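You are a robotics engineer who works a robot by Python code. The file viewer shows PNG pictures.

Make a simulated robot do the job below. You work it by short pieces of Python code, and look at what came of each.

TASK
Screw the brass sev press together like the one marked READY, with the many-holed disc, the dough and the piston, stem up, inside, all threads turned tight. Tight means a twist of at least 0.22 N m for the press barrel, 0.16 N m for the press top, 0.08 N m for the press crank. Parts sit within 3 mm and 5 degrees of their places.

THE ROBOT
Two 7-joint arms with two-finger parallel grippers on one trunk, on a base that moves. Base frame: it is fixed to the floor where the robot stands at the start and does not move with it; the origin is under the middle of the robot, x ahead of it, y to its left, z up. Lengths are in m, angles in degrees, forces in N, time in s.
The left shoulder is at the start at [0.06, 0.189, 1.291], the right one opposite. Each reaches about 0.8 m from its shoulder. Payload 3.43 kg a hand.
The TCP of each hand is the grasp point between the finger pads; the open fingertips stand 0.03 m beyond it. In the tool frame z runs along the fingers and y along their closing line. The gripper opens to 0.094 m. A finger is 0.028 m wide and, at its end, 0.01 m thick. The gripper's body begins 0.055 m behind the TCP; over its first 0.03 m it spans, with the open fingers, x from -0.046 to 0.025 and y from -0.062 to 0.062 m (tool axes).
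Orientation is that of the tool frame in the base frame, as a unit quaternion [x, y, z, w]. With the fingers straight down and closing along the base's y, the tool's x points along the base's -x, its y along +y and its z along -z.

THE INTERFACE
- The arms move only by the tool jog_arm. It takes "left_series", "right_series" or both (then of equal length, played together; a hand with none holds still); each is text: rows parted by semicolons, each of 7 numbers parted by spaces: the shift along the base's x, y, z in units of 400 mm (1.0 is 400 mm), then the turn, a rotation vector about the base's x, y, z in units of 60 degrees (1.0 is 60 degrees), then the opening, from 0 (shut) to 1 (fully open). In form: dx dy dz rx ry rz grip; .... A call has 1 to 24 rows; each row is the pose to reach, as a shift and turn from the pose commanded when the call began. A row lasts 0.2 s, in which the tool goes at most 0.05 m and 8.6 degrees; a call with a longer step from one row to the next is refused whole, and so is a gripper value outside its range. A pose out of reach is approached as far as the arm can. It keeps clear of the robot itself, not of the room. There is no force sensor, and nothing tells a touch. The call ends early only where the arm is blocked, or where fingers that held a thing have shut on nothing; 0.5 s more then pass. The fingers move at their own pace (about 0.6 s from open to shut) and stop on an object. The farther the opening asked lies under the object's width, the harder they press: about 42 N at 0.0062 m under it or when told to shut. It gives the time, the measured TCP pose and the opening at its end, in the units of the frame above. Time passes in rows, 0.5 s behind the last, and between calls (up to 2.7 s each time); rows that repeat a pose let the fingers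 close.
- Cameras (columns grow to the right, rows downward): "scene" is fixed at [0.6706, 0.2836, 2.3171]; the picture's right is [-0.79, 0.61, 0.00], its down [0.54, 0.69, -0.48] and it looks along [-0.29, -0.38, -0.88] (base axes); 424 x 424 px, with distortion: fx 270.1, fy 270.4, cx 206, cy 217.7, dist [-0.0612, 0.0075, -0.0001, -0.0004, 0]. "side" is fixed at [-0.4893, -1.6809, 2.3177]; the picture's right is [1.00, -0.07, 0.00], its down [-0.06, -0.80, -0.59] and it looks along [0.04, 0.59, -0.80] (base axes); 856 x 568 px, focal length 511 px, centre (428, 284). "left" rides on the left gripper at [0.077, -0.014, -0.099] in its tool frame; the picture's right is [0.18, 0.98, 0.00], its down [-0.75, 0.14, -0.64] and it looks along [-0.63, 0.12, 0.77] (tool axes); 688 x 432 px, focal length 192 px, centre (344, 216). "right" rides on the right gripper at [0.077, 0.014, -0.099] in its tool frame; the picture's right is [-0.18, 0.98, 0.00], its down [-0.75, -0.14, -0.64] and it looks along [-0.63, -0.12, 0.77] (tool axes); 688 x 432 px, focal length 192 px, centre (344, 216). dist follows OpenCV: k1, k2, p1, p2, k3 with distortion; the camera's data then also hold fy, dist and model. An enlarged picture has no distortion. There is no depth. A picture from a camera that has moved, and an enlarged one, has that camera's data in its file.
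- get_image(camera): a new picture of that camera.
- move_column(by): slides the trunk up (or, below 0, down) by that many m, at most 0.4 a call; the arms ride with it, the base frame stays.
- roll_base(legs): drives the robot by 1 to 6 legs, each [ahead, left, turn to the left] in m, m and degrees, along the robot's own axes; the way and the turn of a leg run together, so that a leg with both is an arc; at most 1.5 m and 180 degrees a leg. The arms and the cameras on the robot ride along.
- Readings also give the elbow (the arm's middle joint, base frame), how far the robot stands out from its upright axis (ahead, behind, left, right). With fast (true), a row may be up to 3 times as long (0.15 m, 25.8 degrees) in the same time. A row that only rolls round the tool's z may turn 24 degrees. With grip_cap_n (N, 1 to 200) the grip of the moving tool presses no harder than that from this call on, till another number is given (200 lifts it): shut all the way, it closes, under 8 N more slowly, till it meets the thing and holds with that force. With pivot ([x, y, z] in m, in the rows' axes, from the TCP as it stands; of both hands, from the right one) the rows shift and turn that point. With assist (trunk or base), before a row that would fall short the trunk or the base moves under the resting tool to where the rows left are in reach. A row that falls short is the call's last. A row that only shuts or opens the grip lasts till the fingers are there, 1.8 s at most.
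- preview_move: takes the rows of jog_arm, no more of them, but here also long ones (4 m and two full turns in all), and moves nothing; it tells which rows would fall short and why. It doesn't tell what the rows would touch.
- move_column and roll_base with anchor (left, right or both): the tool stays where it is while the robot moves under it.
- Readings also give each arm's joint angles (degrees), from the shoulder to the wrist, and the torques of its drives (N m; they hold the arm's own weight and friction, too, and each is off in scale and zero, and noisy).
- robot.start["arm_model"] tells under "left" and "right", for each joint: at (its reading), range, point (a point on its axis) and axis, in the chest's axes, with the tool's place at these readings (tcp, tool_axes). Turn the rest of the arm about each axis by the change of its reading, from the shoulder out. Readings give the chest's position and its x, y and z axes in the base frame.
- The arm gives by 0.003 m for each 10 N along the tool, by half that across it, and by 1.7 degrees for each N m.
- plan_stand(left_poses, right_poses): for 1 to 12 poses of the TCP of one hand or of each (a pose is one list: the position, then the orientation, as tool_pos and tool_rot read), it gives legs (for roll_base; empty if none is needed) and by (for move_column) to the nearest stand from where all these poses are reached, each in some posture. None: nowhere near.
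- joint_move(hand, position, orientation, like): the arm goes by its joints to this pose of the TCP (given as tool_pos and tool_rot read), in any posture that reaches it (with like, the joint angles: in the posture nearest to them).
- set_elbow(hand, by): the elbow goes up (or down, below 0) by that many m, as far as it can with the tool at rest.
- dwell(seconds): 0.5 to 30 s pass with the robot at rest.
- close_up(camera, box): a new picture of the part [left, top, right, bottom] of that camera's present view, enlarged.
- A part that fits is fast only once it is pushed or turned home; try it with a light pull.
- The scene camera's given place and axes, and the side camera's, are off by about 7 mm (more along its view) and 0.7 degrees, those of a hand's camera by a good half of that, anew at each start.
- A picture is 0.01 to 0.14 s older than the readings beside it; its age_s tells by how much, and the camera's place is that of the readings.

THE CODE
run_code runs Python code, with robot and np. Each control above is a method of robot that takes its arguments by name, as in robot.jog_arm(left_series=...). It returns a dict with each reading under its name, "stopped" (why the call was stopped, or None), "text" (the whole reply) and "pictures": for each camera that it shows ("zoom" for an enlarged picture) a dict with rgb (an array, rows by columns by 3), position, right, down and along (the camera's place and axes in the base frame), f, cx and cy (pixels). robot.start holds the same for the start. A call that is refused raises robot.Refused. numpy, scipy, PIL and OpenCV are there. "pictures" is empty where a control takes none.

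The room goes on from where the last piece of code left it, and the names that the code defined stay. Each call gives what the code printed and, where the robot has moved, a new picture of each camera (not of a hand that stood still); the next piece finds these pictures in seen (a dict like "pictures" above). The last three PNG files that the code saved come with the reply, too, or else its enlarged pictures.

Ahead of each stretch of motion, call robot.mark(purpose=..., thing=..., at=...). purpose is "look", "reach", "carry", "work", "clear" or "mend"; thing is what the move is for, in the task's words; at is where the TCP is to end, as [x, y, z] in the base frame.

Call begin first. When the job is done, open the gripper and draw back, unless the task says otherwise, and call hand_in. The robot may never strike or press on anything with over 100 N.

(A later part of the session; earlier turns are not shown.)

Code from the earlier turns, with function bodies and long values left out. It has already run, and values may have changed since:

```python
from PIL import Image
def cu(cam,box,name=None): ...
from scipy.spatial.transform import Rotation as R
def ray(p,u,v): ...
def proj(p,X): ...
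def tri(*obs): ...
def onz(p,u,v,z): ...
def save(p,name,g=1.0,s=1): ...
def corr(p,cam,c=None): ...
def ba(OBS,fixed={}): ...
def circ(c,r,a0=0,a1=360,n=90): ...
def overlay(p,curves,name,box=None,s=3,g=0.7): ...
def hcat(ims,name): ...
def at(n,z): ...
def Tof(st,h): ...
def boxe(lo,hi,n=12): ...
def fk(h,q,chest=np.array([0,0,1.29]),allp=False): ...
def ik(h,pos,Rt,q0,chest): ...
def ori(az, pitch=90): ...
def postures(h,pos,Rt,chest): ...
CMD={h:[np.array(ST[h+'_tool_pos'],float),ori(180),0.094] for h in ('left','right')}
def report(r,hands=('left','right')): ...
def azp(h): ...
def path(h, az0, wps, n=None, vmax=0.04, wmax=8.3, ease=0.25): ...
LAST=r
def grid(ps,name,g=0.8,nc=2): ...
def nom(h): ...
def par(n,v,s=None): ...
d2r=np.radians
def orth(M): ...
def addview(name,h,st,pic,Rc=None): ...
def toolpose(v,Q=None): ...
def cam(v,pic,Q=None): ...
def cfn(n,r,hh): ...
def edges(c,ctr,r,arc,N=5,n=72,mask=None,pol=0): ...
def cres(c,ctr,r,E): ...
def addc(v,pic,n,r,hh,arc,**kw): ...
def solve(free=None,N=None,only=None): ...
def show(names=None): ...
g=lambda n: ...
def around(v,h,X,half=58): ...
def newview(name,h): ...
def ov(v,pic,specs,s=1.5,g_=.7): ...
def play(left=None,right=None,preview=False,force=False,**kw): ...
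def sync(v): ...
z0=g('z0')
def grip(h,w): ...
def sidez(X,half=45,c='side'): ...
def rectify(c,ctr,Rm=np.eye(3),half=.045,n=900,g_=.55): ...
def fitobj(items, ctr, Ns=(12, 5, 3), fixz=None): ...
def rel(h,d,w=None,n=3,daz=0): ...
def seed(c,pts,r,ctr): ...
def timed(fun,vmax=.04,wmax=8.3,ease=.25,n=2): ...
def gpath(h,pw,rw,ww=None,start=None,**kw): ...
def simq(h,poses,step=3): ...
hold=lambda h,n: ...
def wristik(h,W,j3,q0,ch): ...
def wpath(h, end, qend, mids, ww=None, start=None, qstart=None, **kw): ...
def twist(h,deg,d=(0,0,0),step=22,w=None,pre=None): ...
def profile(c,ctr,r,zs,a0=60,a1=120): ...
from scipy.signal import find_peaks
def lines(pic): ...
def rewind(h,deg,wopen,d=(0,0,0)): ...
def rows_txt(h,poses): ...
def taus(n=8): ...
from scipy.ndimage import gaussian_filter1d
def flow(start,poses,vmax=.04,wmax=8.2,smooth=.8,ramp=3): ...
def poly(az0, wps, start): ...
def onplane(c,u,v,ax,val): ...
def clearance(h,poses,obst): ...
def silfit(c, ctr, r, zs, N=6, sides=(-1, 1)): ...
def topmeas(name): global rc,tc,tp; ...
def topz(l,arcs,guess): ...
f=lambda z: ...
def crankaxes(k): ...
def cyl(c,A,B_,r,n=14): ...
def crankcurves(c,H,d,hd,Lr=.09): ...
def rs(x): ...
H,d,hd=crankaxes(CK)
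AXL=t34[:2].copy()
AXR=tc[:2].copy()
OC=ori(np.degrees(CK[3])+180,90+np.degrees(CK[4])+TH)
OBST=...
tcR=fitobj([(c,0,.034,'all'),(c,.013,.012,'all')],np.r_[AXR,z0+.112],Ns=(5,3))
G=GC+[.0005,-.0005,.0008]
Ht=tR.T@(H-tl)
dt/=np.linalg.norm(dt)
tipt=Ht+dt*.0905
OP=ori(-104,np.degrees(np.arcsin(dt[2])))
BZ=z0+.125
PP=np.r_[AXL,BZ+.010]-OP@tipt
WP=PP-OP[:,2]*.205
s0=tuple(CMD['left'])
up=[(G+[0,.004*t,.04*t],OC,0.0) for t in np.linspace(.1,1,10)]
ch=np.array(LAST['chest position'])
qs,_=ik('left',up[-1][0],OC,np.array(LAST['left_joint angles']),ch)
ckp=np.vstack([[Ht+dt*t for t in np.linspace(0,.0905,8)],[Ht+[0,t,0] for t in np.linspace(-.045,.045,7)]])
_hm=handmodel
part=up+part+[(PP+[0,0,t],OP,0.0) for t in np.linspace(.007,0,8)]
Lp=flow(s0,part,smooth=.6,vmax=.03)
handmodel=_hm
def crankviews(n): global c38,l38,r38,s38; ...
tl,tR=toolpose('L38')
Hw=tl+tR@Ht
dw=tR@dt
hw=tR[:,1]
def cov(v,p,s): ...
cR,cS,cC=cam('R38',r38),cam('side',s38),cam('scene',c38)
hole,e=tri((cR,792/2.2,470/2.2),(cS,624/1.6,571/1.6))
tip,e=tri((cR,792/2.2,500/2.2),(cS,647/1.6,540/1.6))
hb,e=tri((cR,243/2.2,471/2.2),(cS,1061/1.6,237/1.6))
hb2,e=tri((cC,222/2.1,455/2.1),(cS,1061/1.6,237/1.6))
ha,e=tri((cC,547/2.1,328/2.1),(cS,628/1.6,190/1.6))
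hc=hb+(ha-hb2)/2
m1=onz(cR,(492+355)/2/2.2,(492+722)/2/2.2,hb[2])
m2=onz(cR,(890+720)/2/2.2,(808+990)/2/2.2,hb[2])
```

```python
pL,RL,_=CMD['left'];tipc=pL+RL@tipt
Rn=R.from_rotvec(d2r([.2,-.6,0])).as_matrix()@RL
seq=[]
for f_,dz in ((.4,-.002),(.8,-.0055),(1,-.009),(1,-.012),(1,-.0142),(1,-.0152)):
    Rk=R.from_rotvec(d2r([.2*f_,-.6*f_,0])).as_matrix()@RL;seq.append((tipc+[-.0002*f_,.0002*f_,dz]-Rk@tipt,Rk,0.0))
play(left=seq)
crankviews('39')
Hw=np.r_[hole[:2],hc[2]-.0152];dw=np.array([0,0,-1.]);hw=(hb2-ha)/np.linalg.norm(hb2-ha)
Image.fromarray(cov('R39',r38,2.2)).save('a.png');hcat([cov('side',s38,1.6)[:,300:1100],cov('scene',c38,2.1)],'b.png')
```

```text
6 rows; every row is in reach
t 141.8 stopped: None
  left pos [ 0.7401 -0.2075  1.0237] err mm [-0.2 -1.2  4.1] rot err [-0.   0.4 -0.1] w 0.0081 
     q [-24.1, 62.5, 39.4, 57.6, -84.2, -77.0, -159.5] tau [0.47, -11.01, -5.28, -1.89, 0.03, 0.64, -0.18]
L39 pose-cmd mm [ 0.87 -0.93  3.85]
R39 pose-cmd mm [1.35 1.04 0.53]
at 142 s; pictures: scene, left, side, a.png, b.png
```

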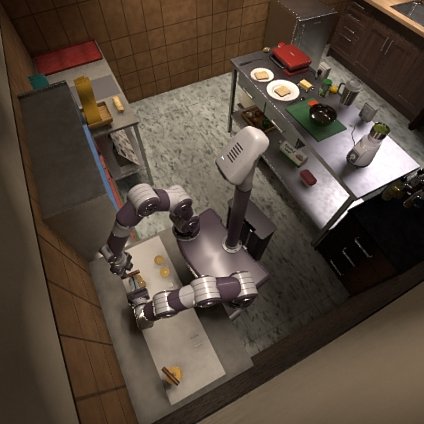

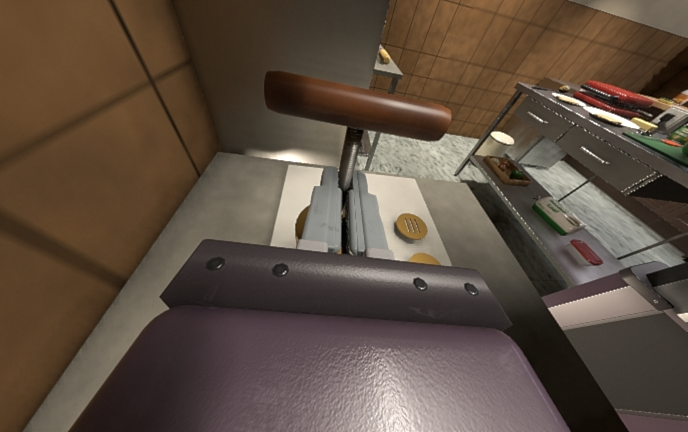

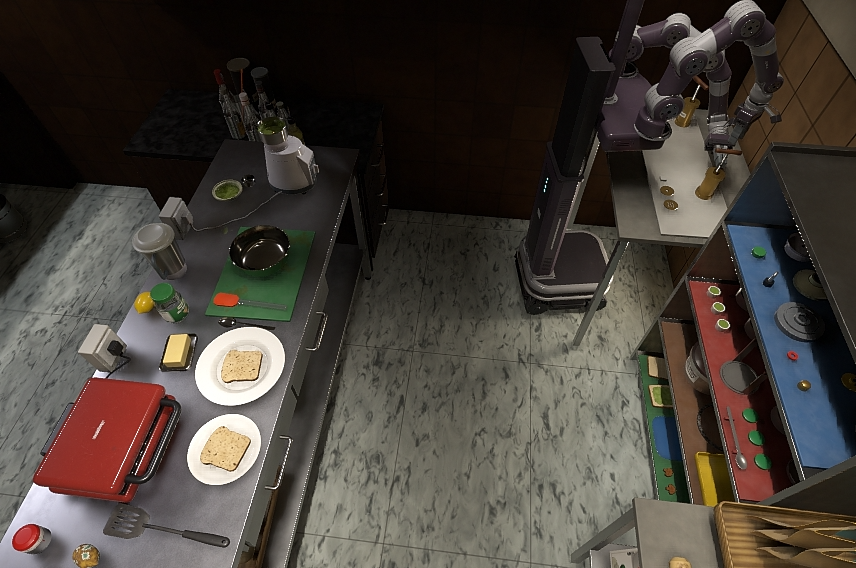

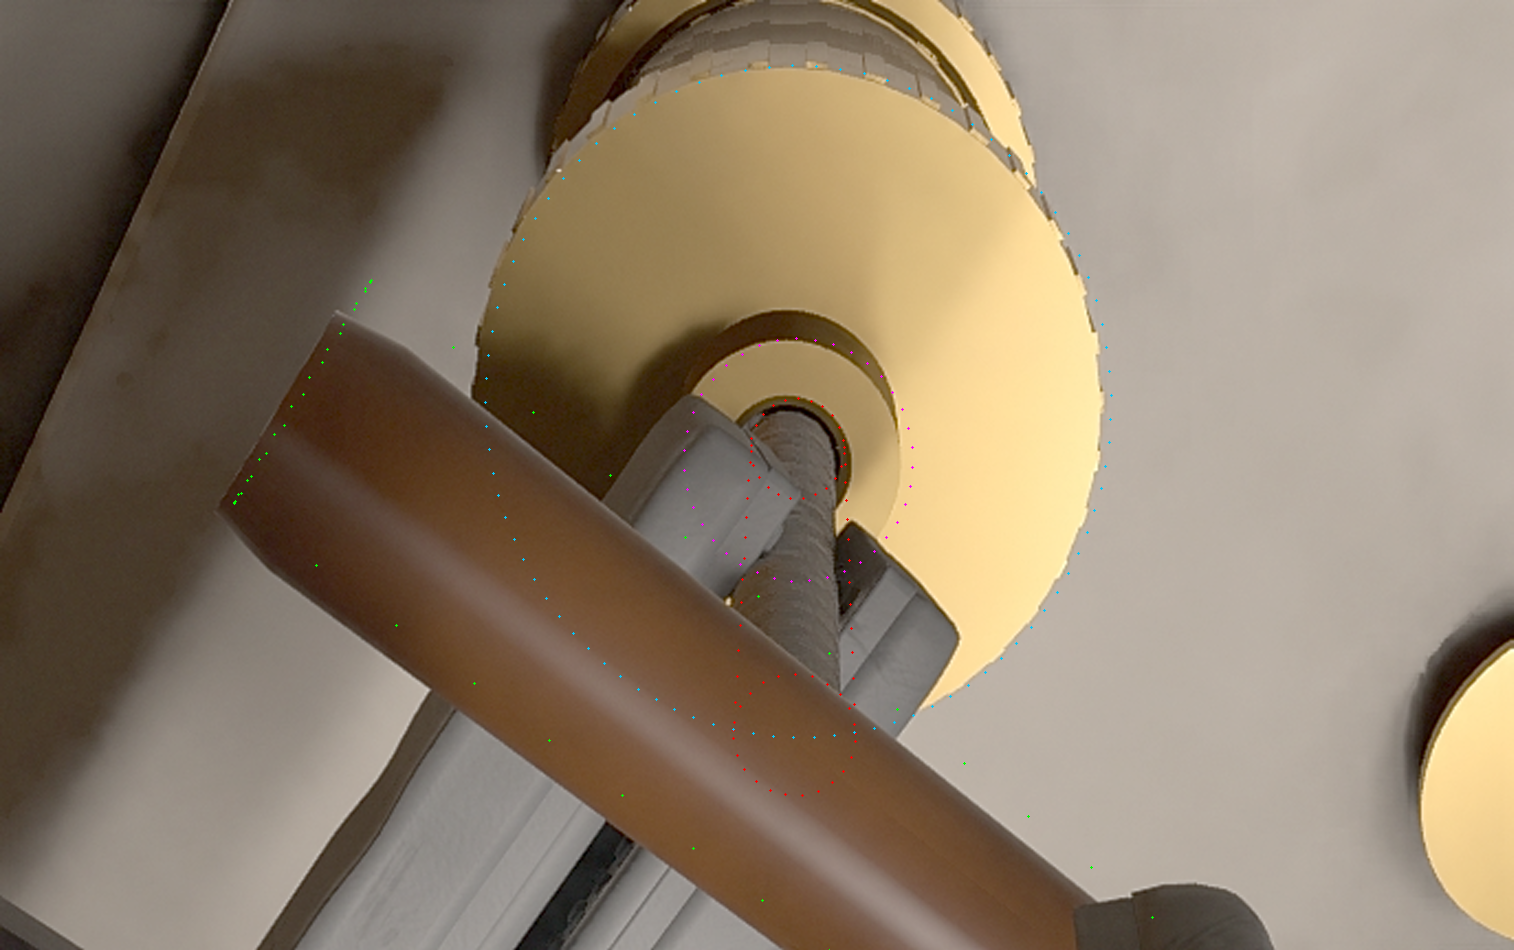

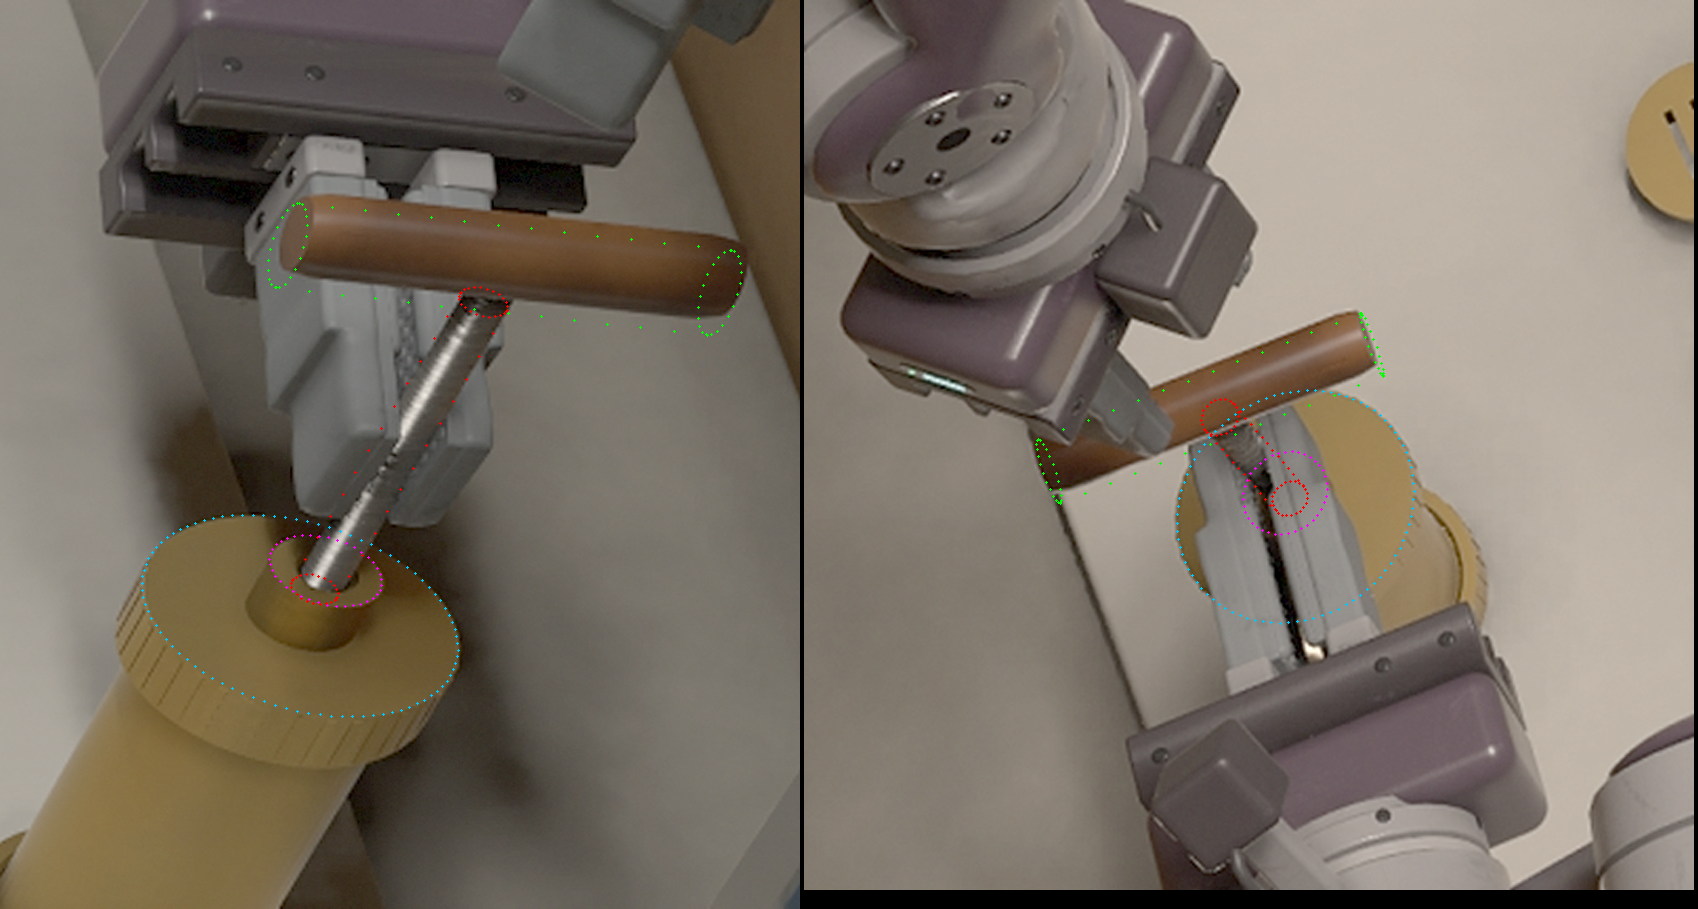

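```python
s1=tuple(CMD['right']);HZ=1.0733
robot.mark(purpose='reach',thing='press crank',at=[hole[0],hole[1],HZ+.019])
tgt=np.array([s1[0][0]+.0006,s1[0][1],HZ+.019])
Rr=flow(s1,poly((305,90),[(tgt+[0,0,.03],346,90,.036),(tgt,346,90,.03)],s1),vmax=.012,smooth=.5)
Lp=rel('left',[0,0,.0015],n=4)
play(left=Lp,right=Rr)
newview('R40','right');newview('L40','left')
r40=cu('right',[240,110,440,250]);l40=cu('left',[250,40,470,200]);c=cam('R40',r40);tp,tR=toolpose('R40')
Hw=tp+tR[:,2]*.019;dw=tR[:,2];hw=tR[:,0]
Image.fromarray(cov('R40',r40,2.2)).save('a.png');Image.fromarray(cov('L40',l40,1.8)).save('b.png')
s40=sidez(np.r_[AXL,BZ+.055],45);Image.fromarray(cov('side',s40,1.4)).save('c.png')
```

```text
11 rows; every row is in reach
t 144.9 stopped: None
  left pos [ 0.7401 -0.2075  1.0237] err mm [-0.2 -1.2  2.6] rot err [-0.2  0.1 -0.2] w 0.0081 
     q [-24.1, 62.4, 39.5, 57.8, -84.3, -77.0, -159.3] tau [-0.05, -12.68, -5.37, -1.63, 0.06, -0.15, 0.09]
  right pos [ 0.735  -0.2265  1.0915] err mm [ 1.1  2.3 -0.8] rot err [-0.2  0.  -0. ] w 0.0307 
     q [1.3, 15.0, 32.4, 108.4, -0.6, 24.1, -166.8] tau [0.19, -10.4, -8.22, -2.87, -0.01, -0.02, 0.04]
R40 pose-cmd mm [ 1.85  1.73 -0.6 ]
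L40 pose-cmd mm [ 0.21 -0.86  2.66]
at 145 s; pictures: scene, right, side, a.png, b.png, c.png
```

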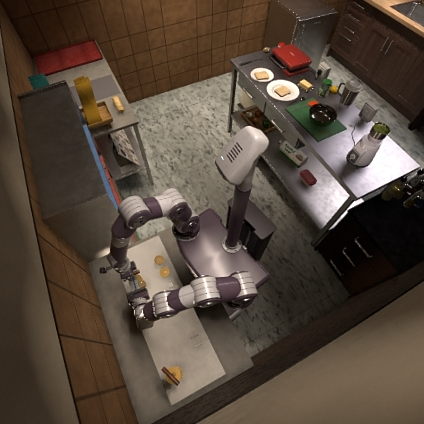

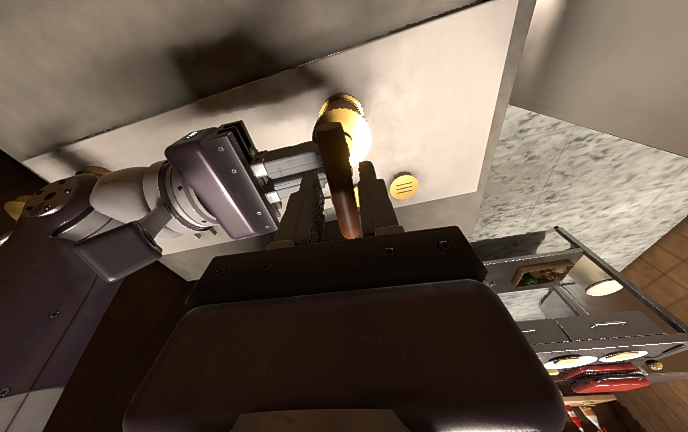

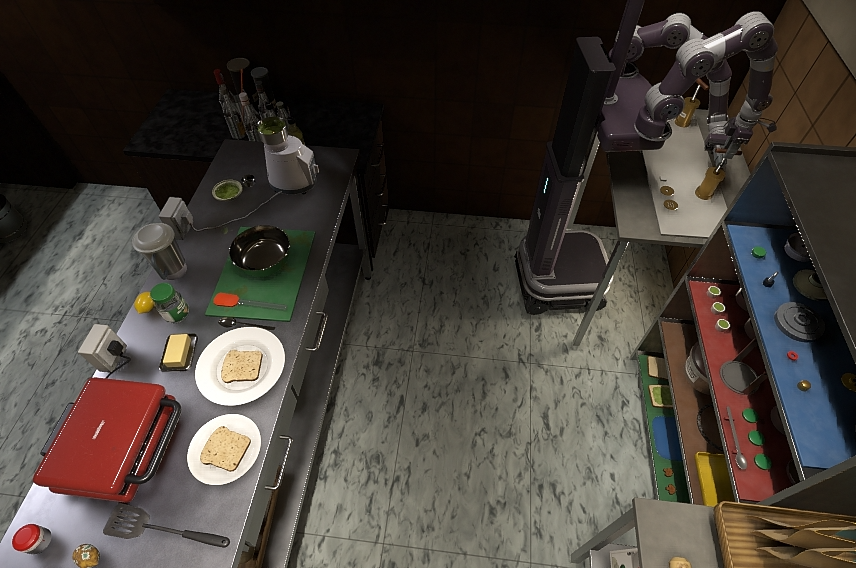

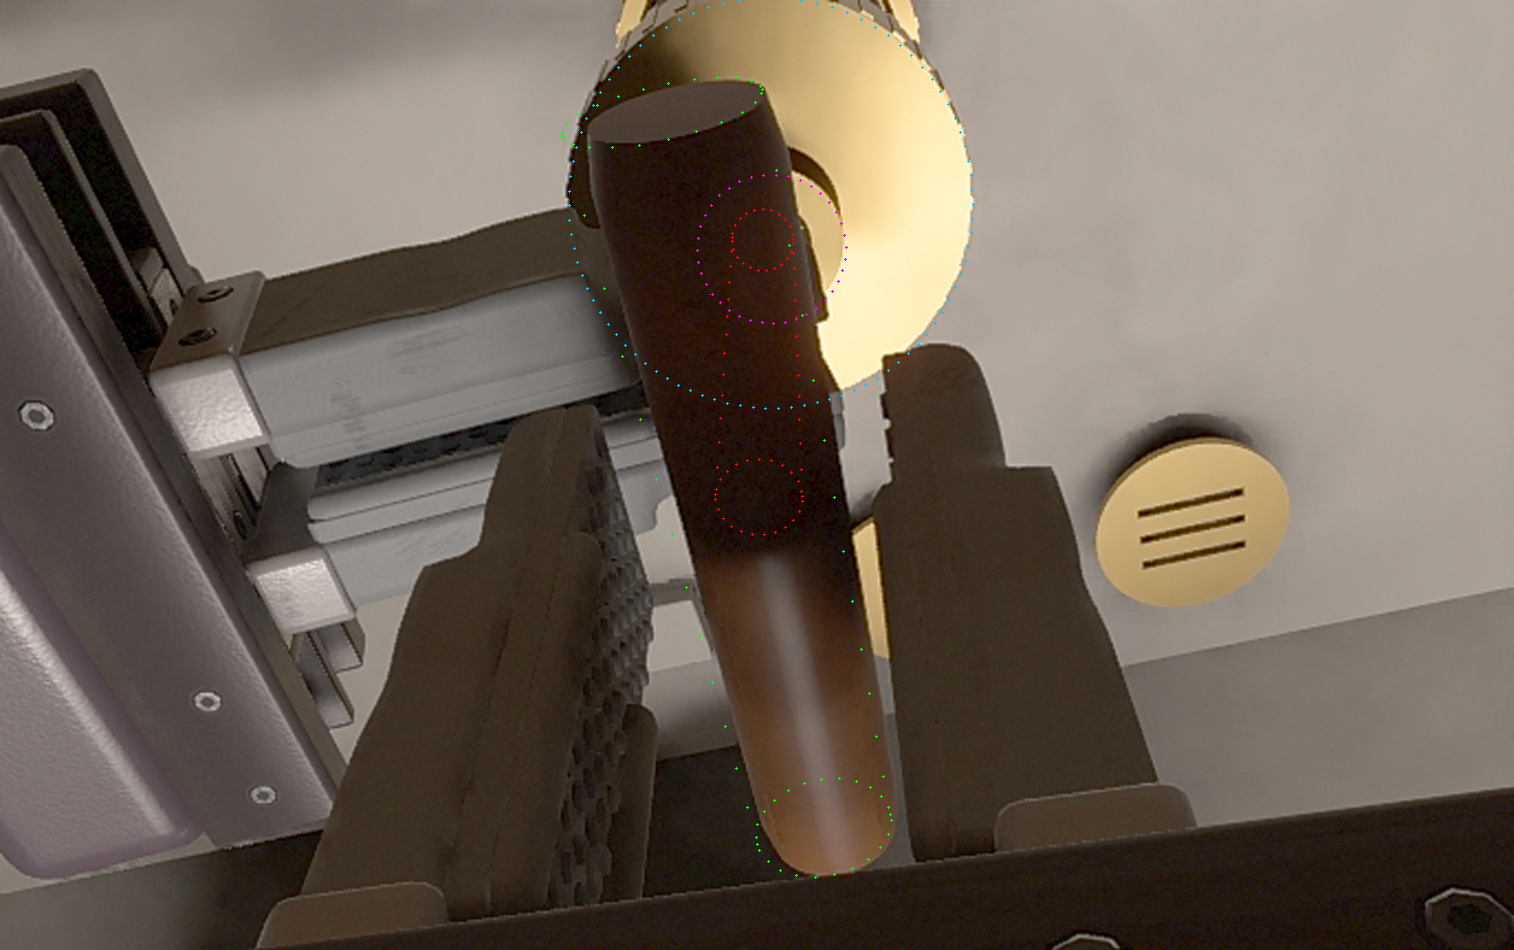

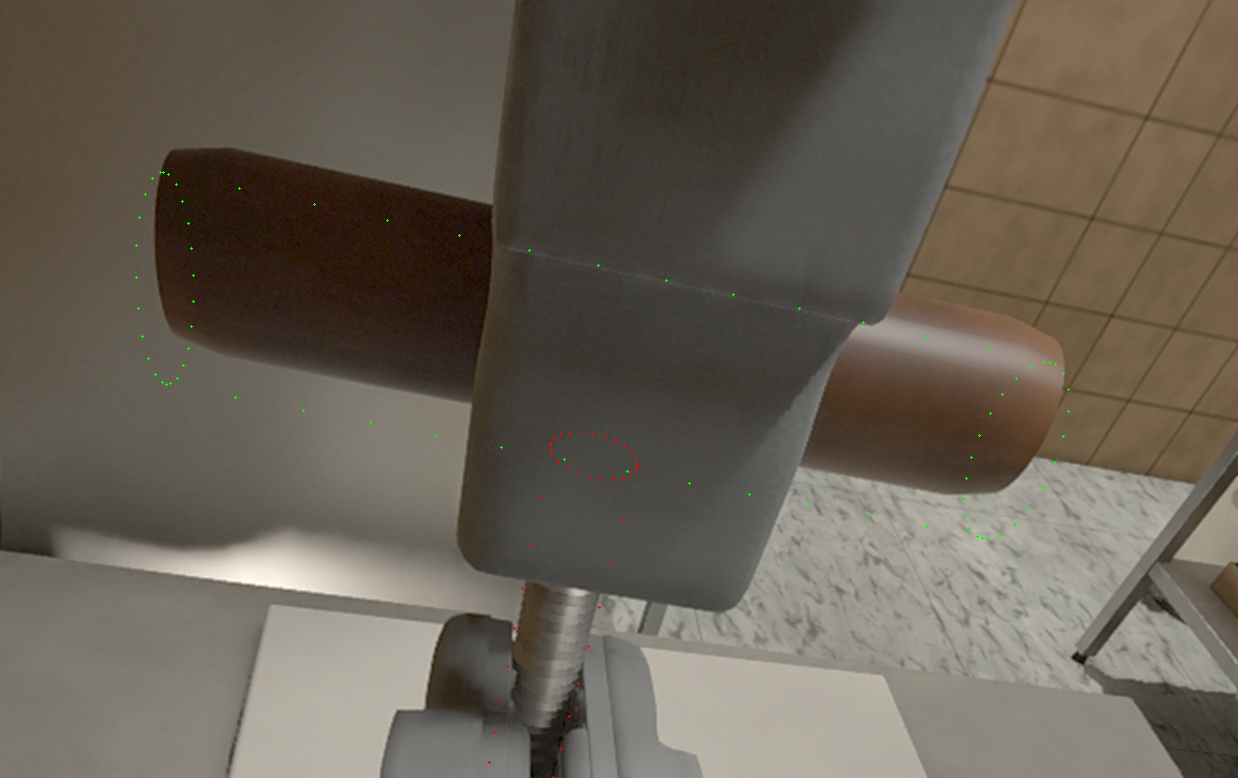

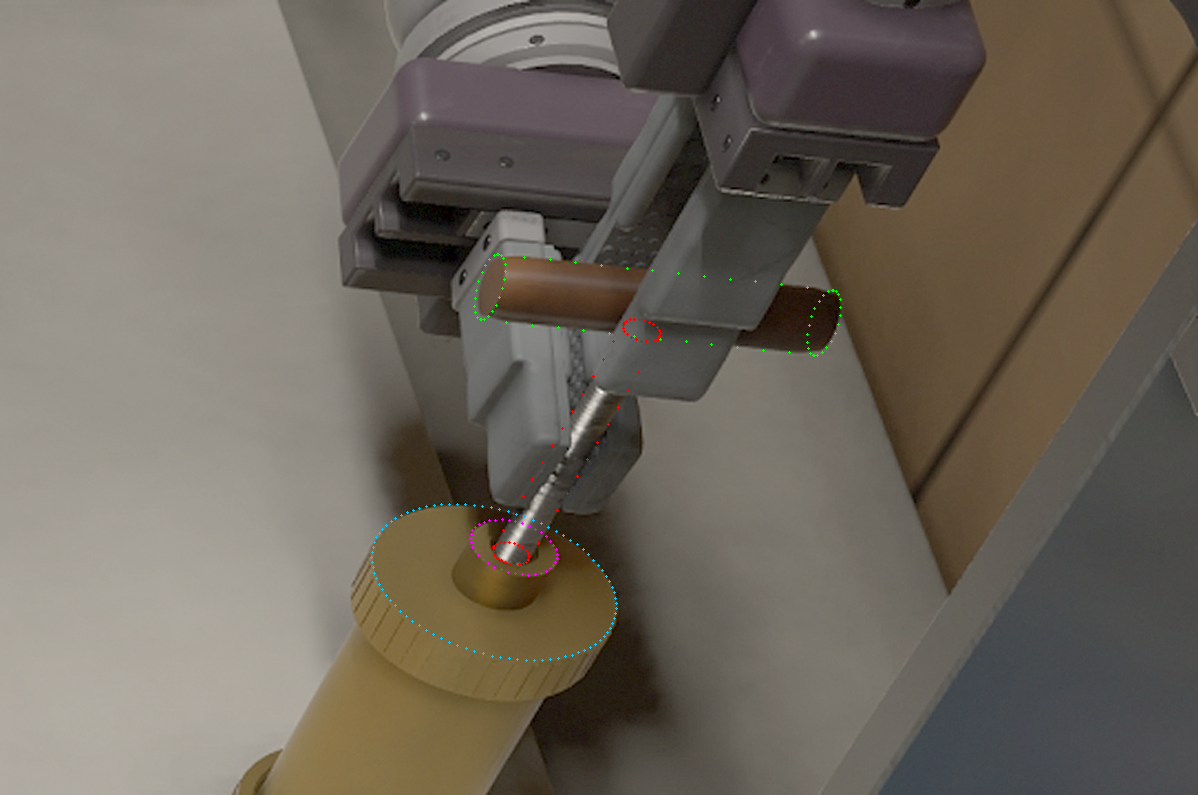

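```python
p=CMD['right'][0]+[-.0005,-.0009,0];Rm=CMD['right'][1]
play(right=[(p,Rm,.025),(p,Rm,0.0)],grip_cap_n=13)
assert .015<LAST['right_width']<.020
pL,RL,_=CMD['left'];s0=(pL,RL,.088);OB2=ori(-104,12);hv=np.array([np.cos(d2r(-104)),np.sin(d2r(-104)),0])
HB2=np.r_[AXL+[-.0004,.0008],z0+.053]-hv*.019
Lp=[s0]+flow(s0,poly((-104,10),[(np.r_[pL[:2]-hv[:2]*.002,z0+.09],-104,12,.088),(HB2,-104,12,.076)],s0),vmax=.022)
print(clearance('left',Lp,OBST))
robot.mark(purpose='reach',thing='press barrel',at=list(HB2))
play(left=Lp,right=hold('right',1)+[(p-[0,0,.0005],Rm,0.0)])
newview('R41','right');newview('L41','left')
l41=cu('left',[250,0,520,180]);c=cam('L41',l41);tl,tLR=toolpose('L41');tp,tR=toolpose('R41')
Hw=tp+tR[:,2]*.019;dw=tR[:,2];hw=tR[:,0]
t41=fitobj([(c,0,.034,(-30,200)),(c,-.015,.034,(30,130))],np.r_[AXL,z0+.112],Ns=(10,4,2));print('barrel in left tool',tLR.T@(t41-[0,0,.06]-tl)*1000)
Image.fromarray(ov('L41',l41,[circ(t41,.034),circ(t41+[0,0,.013],.012)],2,.5)).save('a.png')
s41=sidez(np.r_[AXL,BZ+.035],50);Image.fromarray(cov('side',s41,1.4)).save('c.png')
```

```text
2 rows; every row is in reach
t 146.4 stopped: None
  right pos [ 0.7335 -0.2297  1.0925] err mm [0.1 0.  0.2] rot err [-0.1  0.1  0.1] w 0.0172 
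     q [1.6, 15.0, 32.4, 108.3, -0.3, 24.2, -167.4] tau [-0.33, -10.57, -7.38, -2.06, 0.09, 0.25, 0.02]
[30, 26, 15, 8, 8, 7, 11, 10, 9]
9 rows; every row is in reach
t 149.8 stopped: None
  left pos [ 0.7382 -0.2111  0.9134] err mm [-0.8  0.3  0. ] rot err [ 0.2  0.1 -0.1] w 0.0777 
     q [-25.0, 87.8, 30.9, 39.4, -84.4, -74.8, -157.6] tau [-0.47, -15.65, -6.2, -3.04, 0.46, -0.99, -0.07]
  right pos [ 0.7336 -0.228   1.0928] err mm [0.2 1.7 1. ] rot err [-0.1  0.1  0.1] w 0.0172 
     q [1.5, 14.7, 32.5, 108.7, -0.4, 23.9, -167.2] tau [-0.56, -9.98, -6.91, -1.63, 0.03, 0.38, 0.1]
R41 pose-cmd mm [0.23 1.5  0.96]
L41 pose-cmd mm [-0.14  0.51  0.1 ]
   fit [ 734.55 -230.03  972.72] [(77, 0.3), (30, 0.14)]
barrel in left tool [ 3.3531 -0.4404 19.3652]
at 150 s; pictures: scene, right, left, side, a.png, c.png
```

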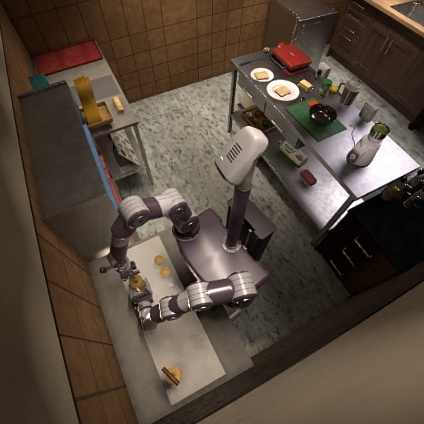

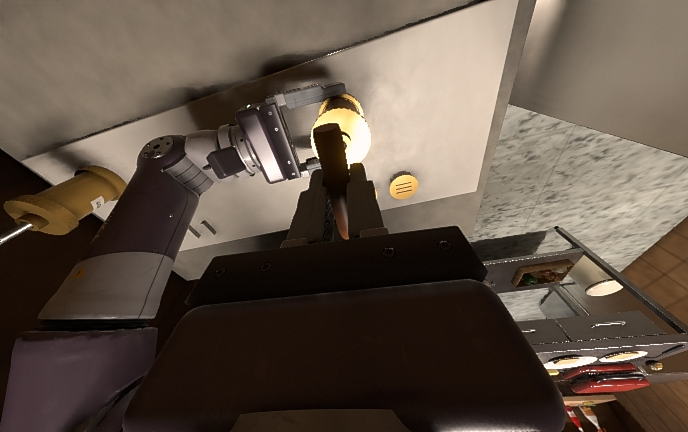

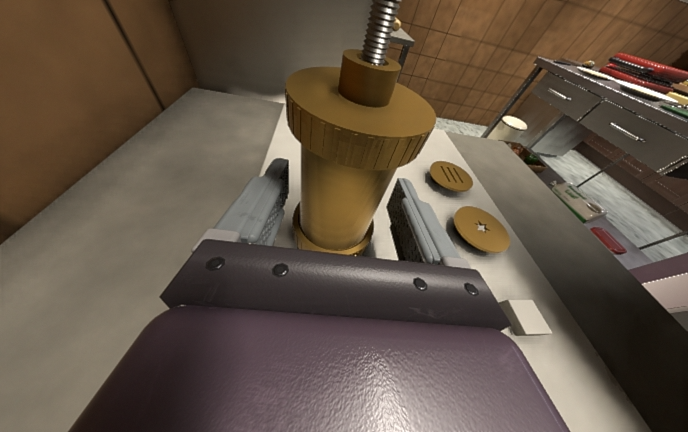

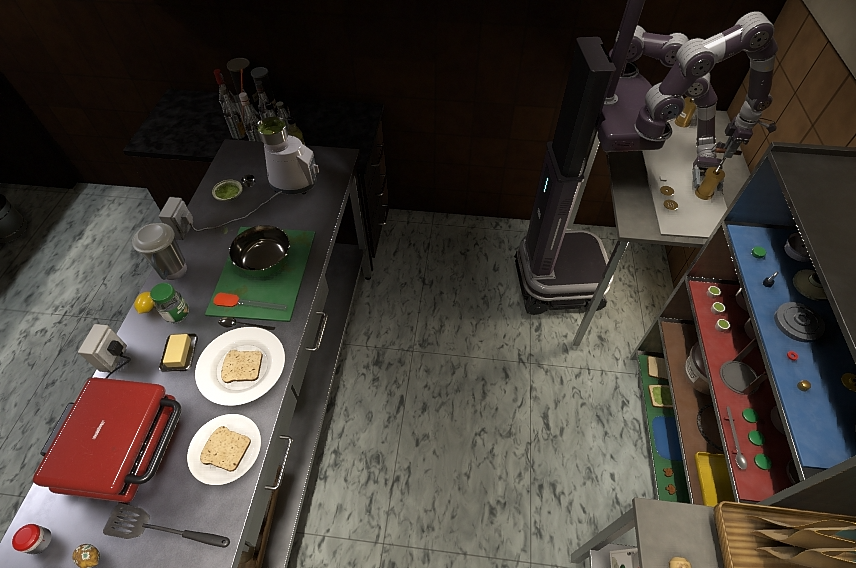

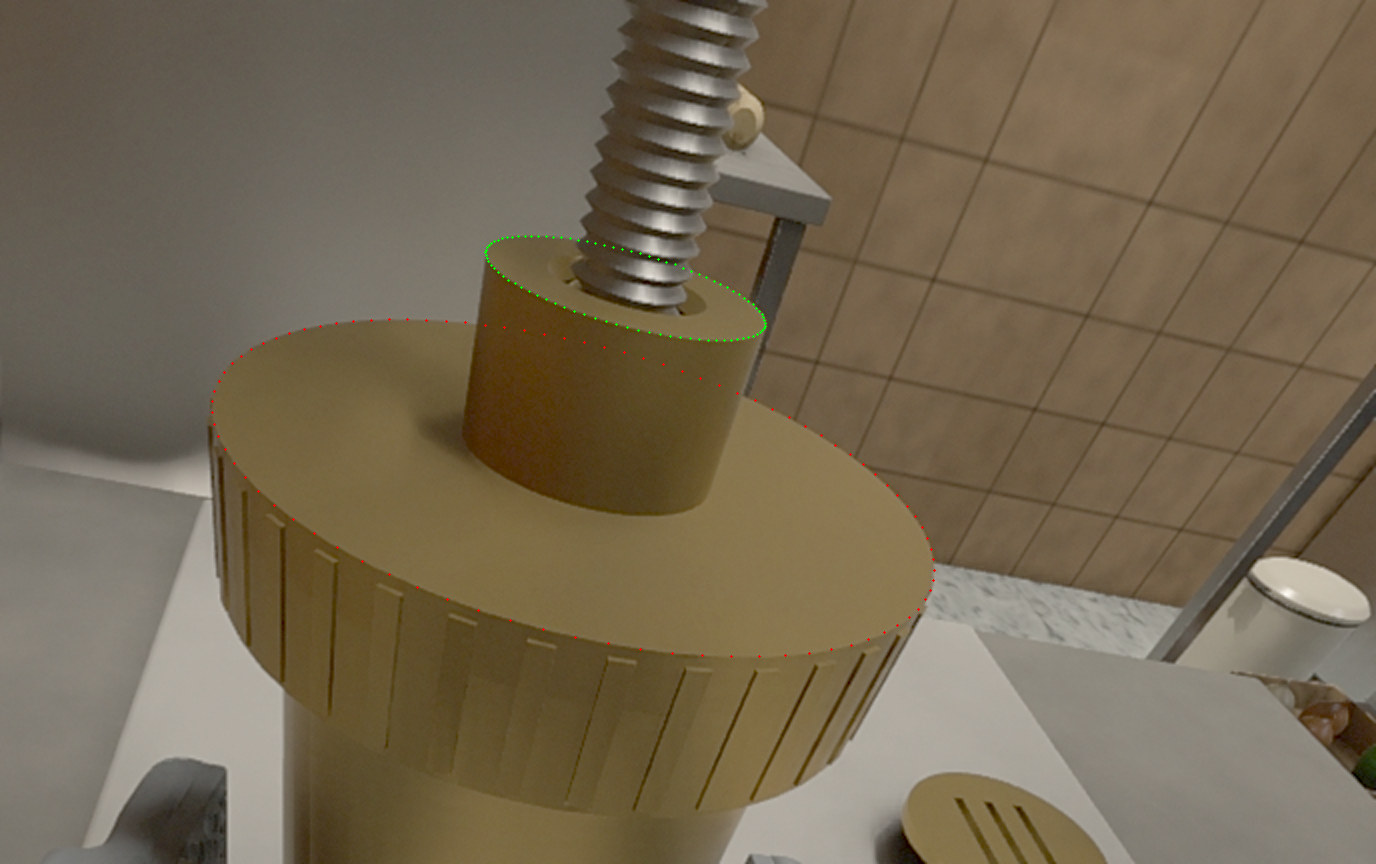

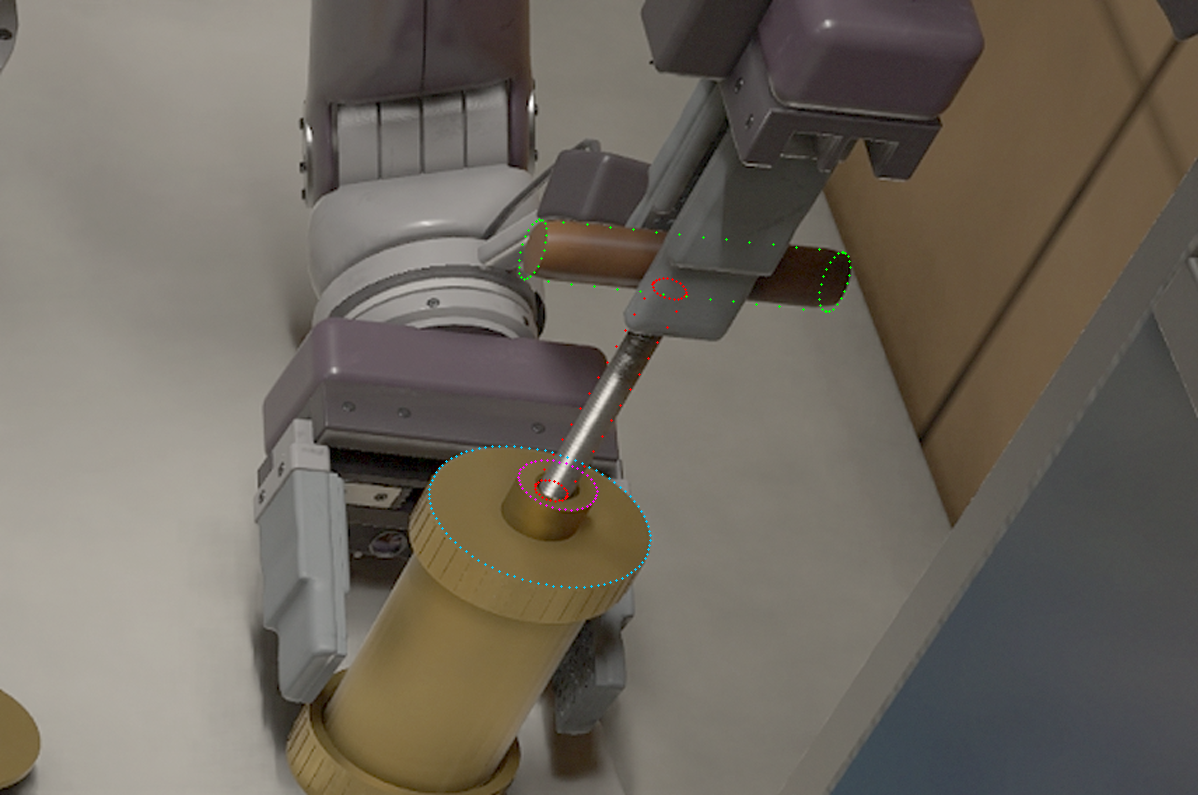

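```python
p=CMD['left'][0]+[.0003,0,0]
play(left=[(p,OB2,.068),(p,OB2,0.0)],grip_cap_n=200)
newview('L42','left');LB=[315,5,435,80]
l42=cu('left',LB)
def ridges(l):
    c=cam('L42',l);zs=np.arange(.016,.026,.00002);a=np.degrees(np.arctan2(*(c['position']-t41)[[1,0]]))
    pr=profile(c,t41,.0047,zs,a-15,a+15);k,_=find_peaks(-gaussian_filter1d(pr,5),prominence=40);return ((zs[k]-.013)*1000).round(2)
print(ridges(l42))
robot.mark(purpose='work',thing='press crank',at=list(CMD['right'][0]+[0,0,-.0105]))
play(right=twist('right',-170,[.0003,.0003,-.002]))
l43=cu('left',LB);print(ridges(l43));newview('R43','right');print(toolpose('R41')[0],toolpose('R43')[0])
grid([l42,l43],'a.png',.55)
save(sidez(np.r_[AXL,BZ+.035],50),'c.png',.55)
```

```text
2 rows; every row is in reach
t 151.1 stopped: None
  left pos [ 0.7383 -0.2112  0.9132] err mm [-1.   0.2 -0.2] rot err [0.2 0.2 0. ] w 0.0555 
     q [-25.0, 87.7, 30.9, 39.4, -84.3, -74.7, -157.4] tau [-0.49, -14.3, -5.38, -1.96, 0.05, -1.16, 0.05]
L42 pose-cmd mm [-0.25  0.28 -0.06]
[ 4.2   5.72  7.24  8.7  10.18 11.64]
9 rows; every row is in reach
t 153.3 stopped: None
  right pos [ 0.7345 -0.2277  1.0912] err mm [0.8 1.7 1.4] rot err [-0.  -0.  -0.1] w 0.0172 
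     q [1.6, 14.8, 32.9, 108.2, 0.0, 23.9, 2.6] tau [0.22, -8.88, -6.59, -1.89, 0.2, 0.29, 0.07]
[ 4.28  5.76  7.28  8.76 10.24 11.76]
R43 pose-cmd mm [0.52 1.46 1.45]
[ 0.7336 -0.2282  1.0928] [ 0.7342 -0.2279  1.0912]
at 153 s; pictures: scene, right, left, side, a.png, c.png
```

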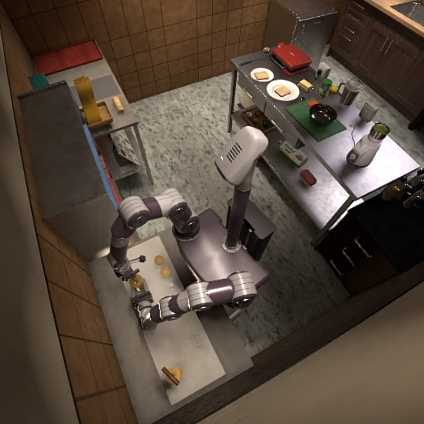

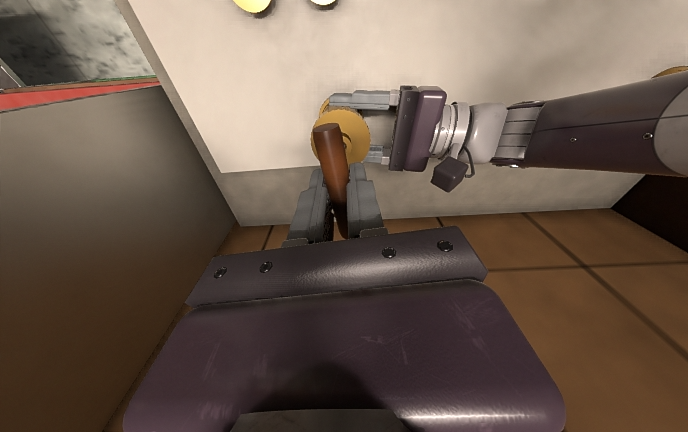

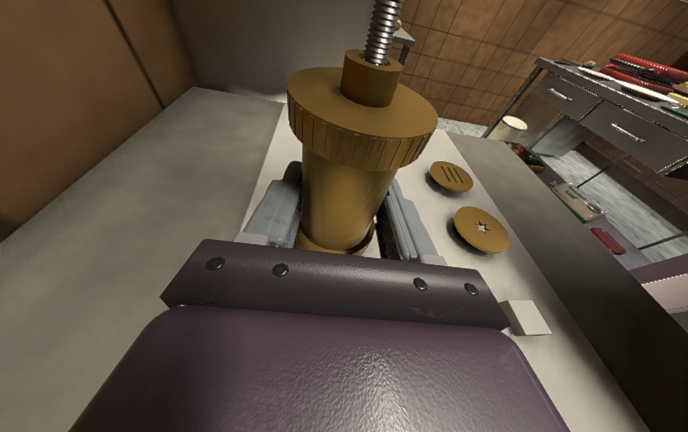

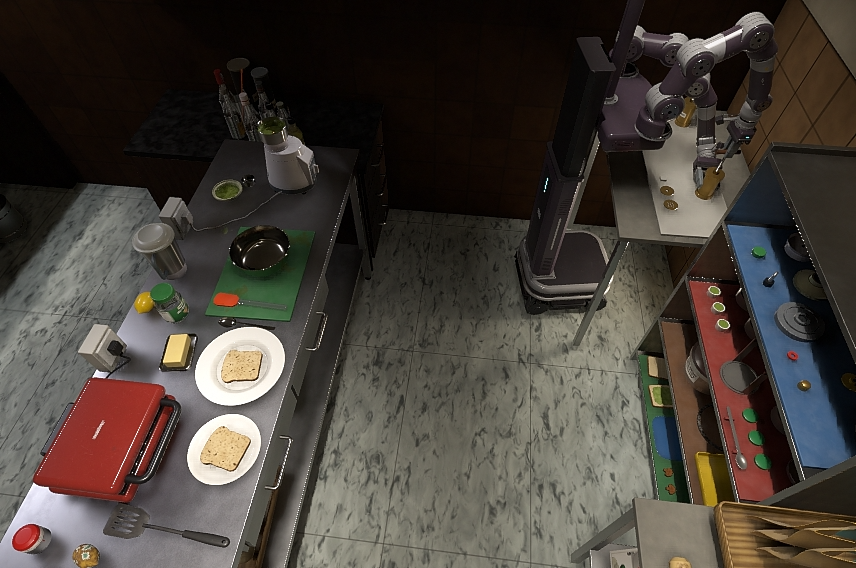

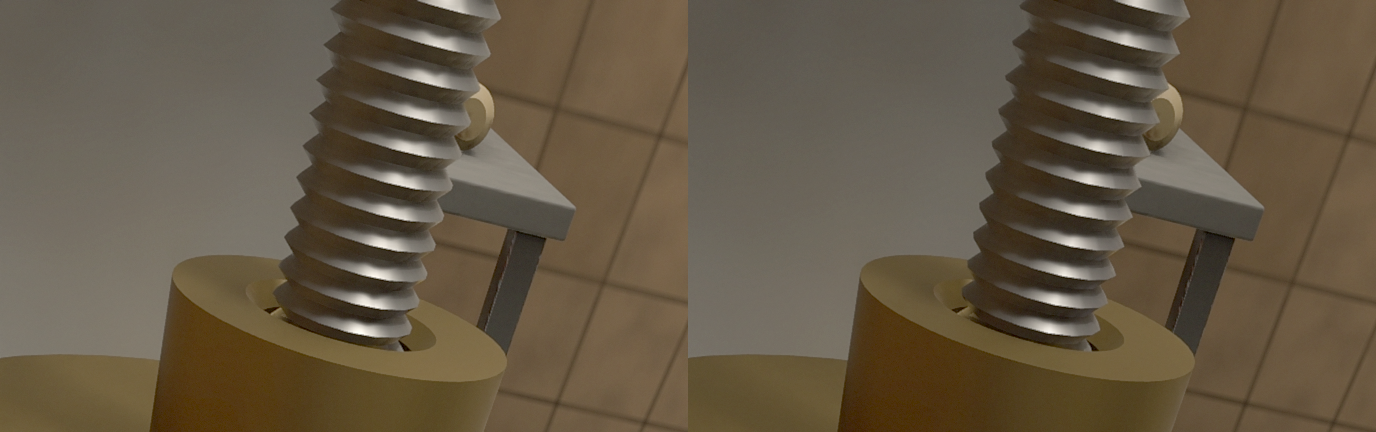

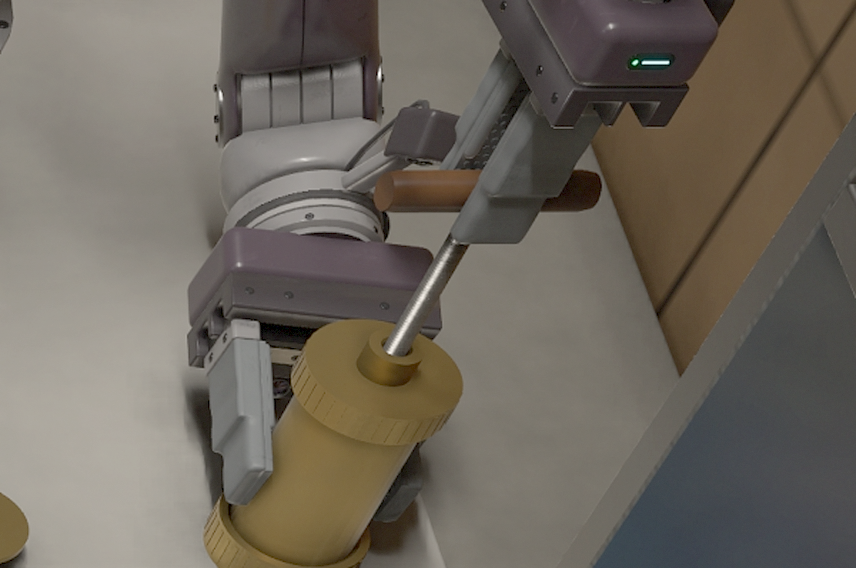

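```python
play(right=twist('right',-163,[.0001,.0003,-.0008]));TOT=333
l44=cu('left',LB);print(ridges(l44));newview('R44','right');print(toolpose('R44')[0])
tp,tR=toolpose('R44');Hw=tp+tR[:,2]*.019;dw=tR[:,2];hw=tR[:,0]
r44=cu('right',[240,100,440,250]);hcat([cov('R44',r44,1.5),(255*(l44['rgb']/255.)**.55).astype(np.uint8)],'a.png')
```

```text
9 rows; every row is in reach
t 155.5 stopped: None
  right pos [ 0.7333 -0.2271  1.0886] err mm [-0.5  2.  -0.4] rot err [-0.1 -0.  -0.4] w 0.0172 
     q [1.4, 15.1, 33.1, 108.0, -0.4, 23.8, 166.4] tau [-0.55, -8.91, -8.17, -3.74, 0.26, -0.55, -0.03]
[ 4.44  5.94  7.44  8.92 10.42 11.88]
R44 pose-cmd mm [0.48 1.36 0.06]
[ 0.7343 -0.2277  1.0891]
at 155 s; pictures: scene, right, side, a.png
```

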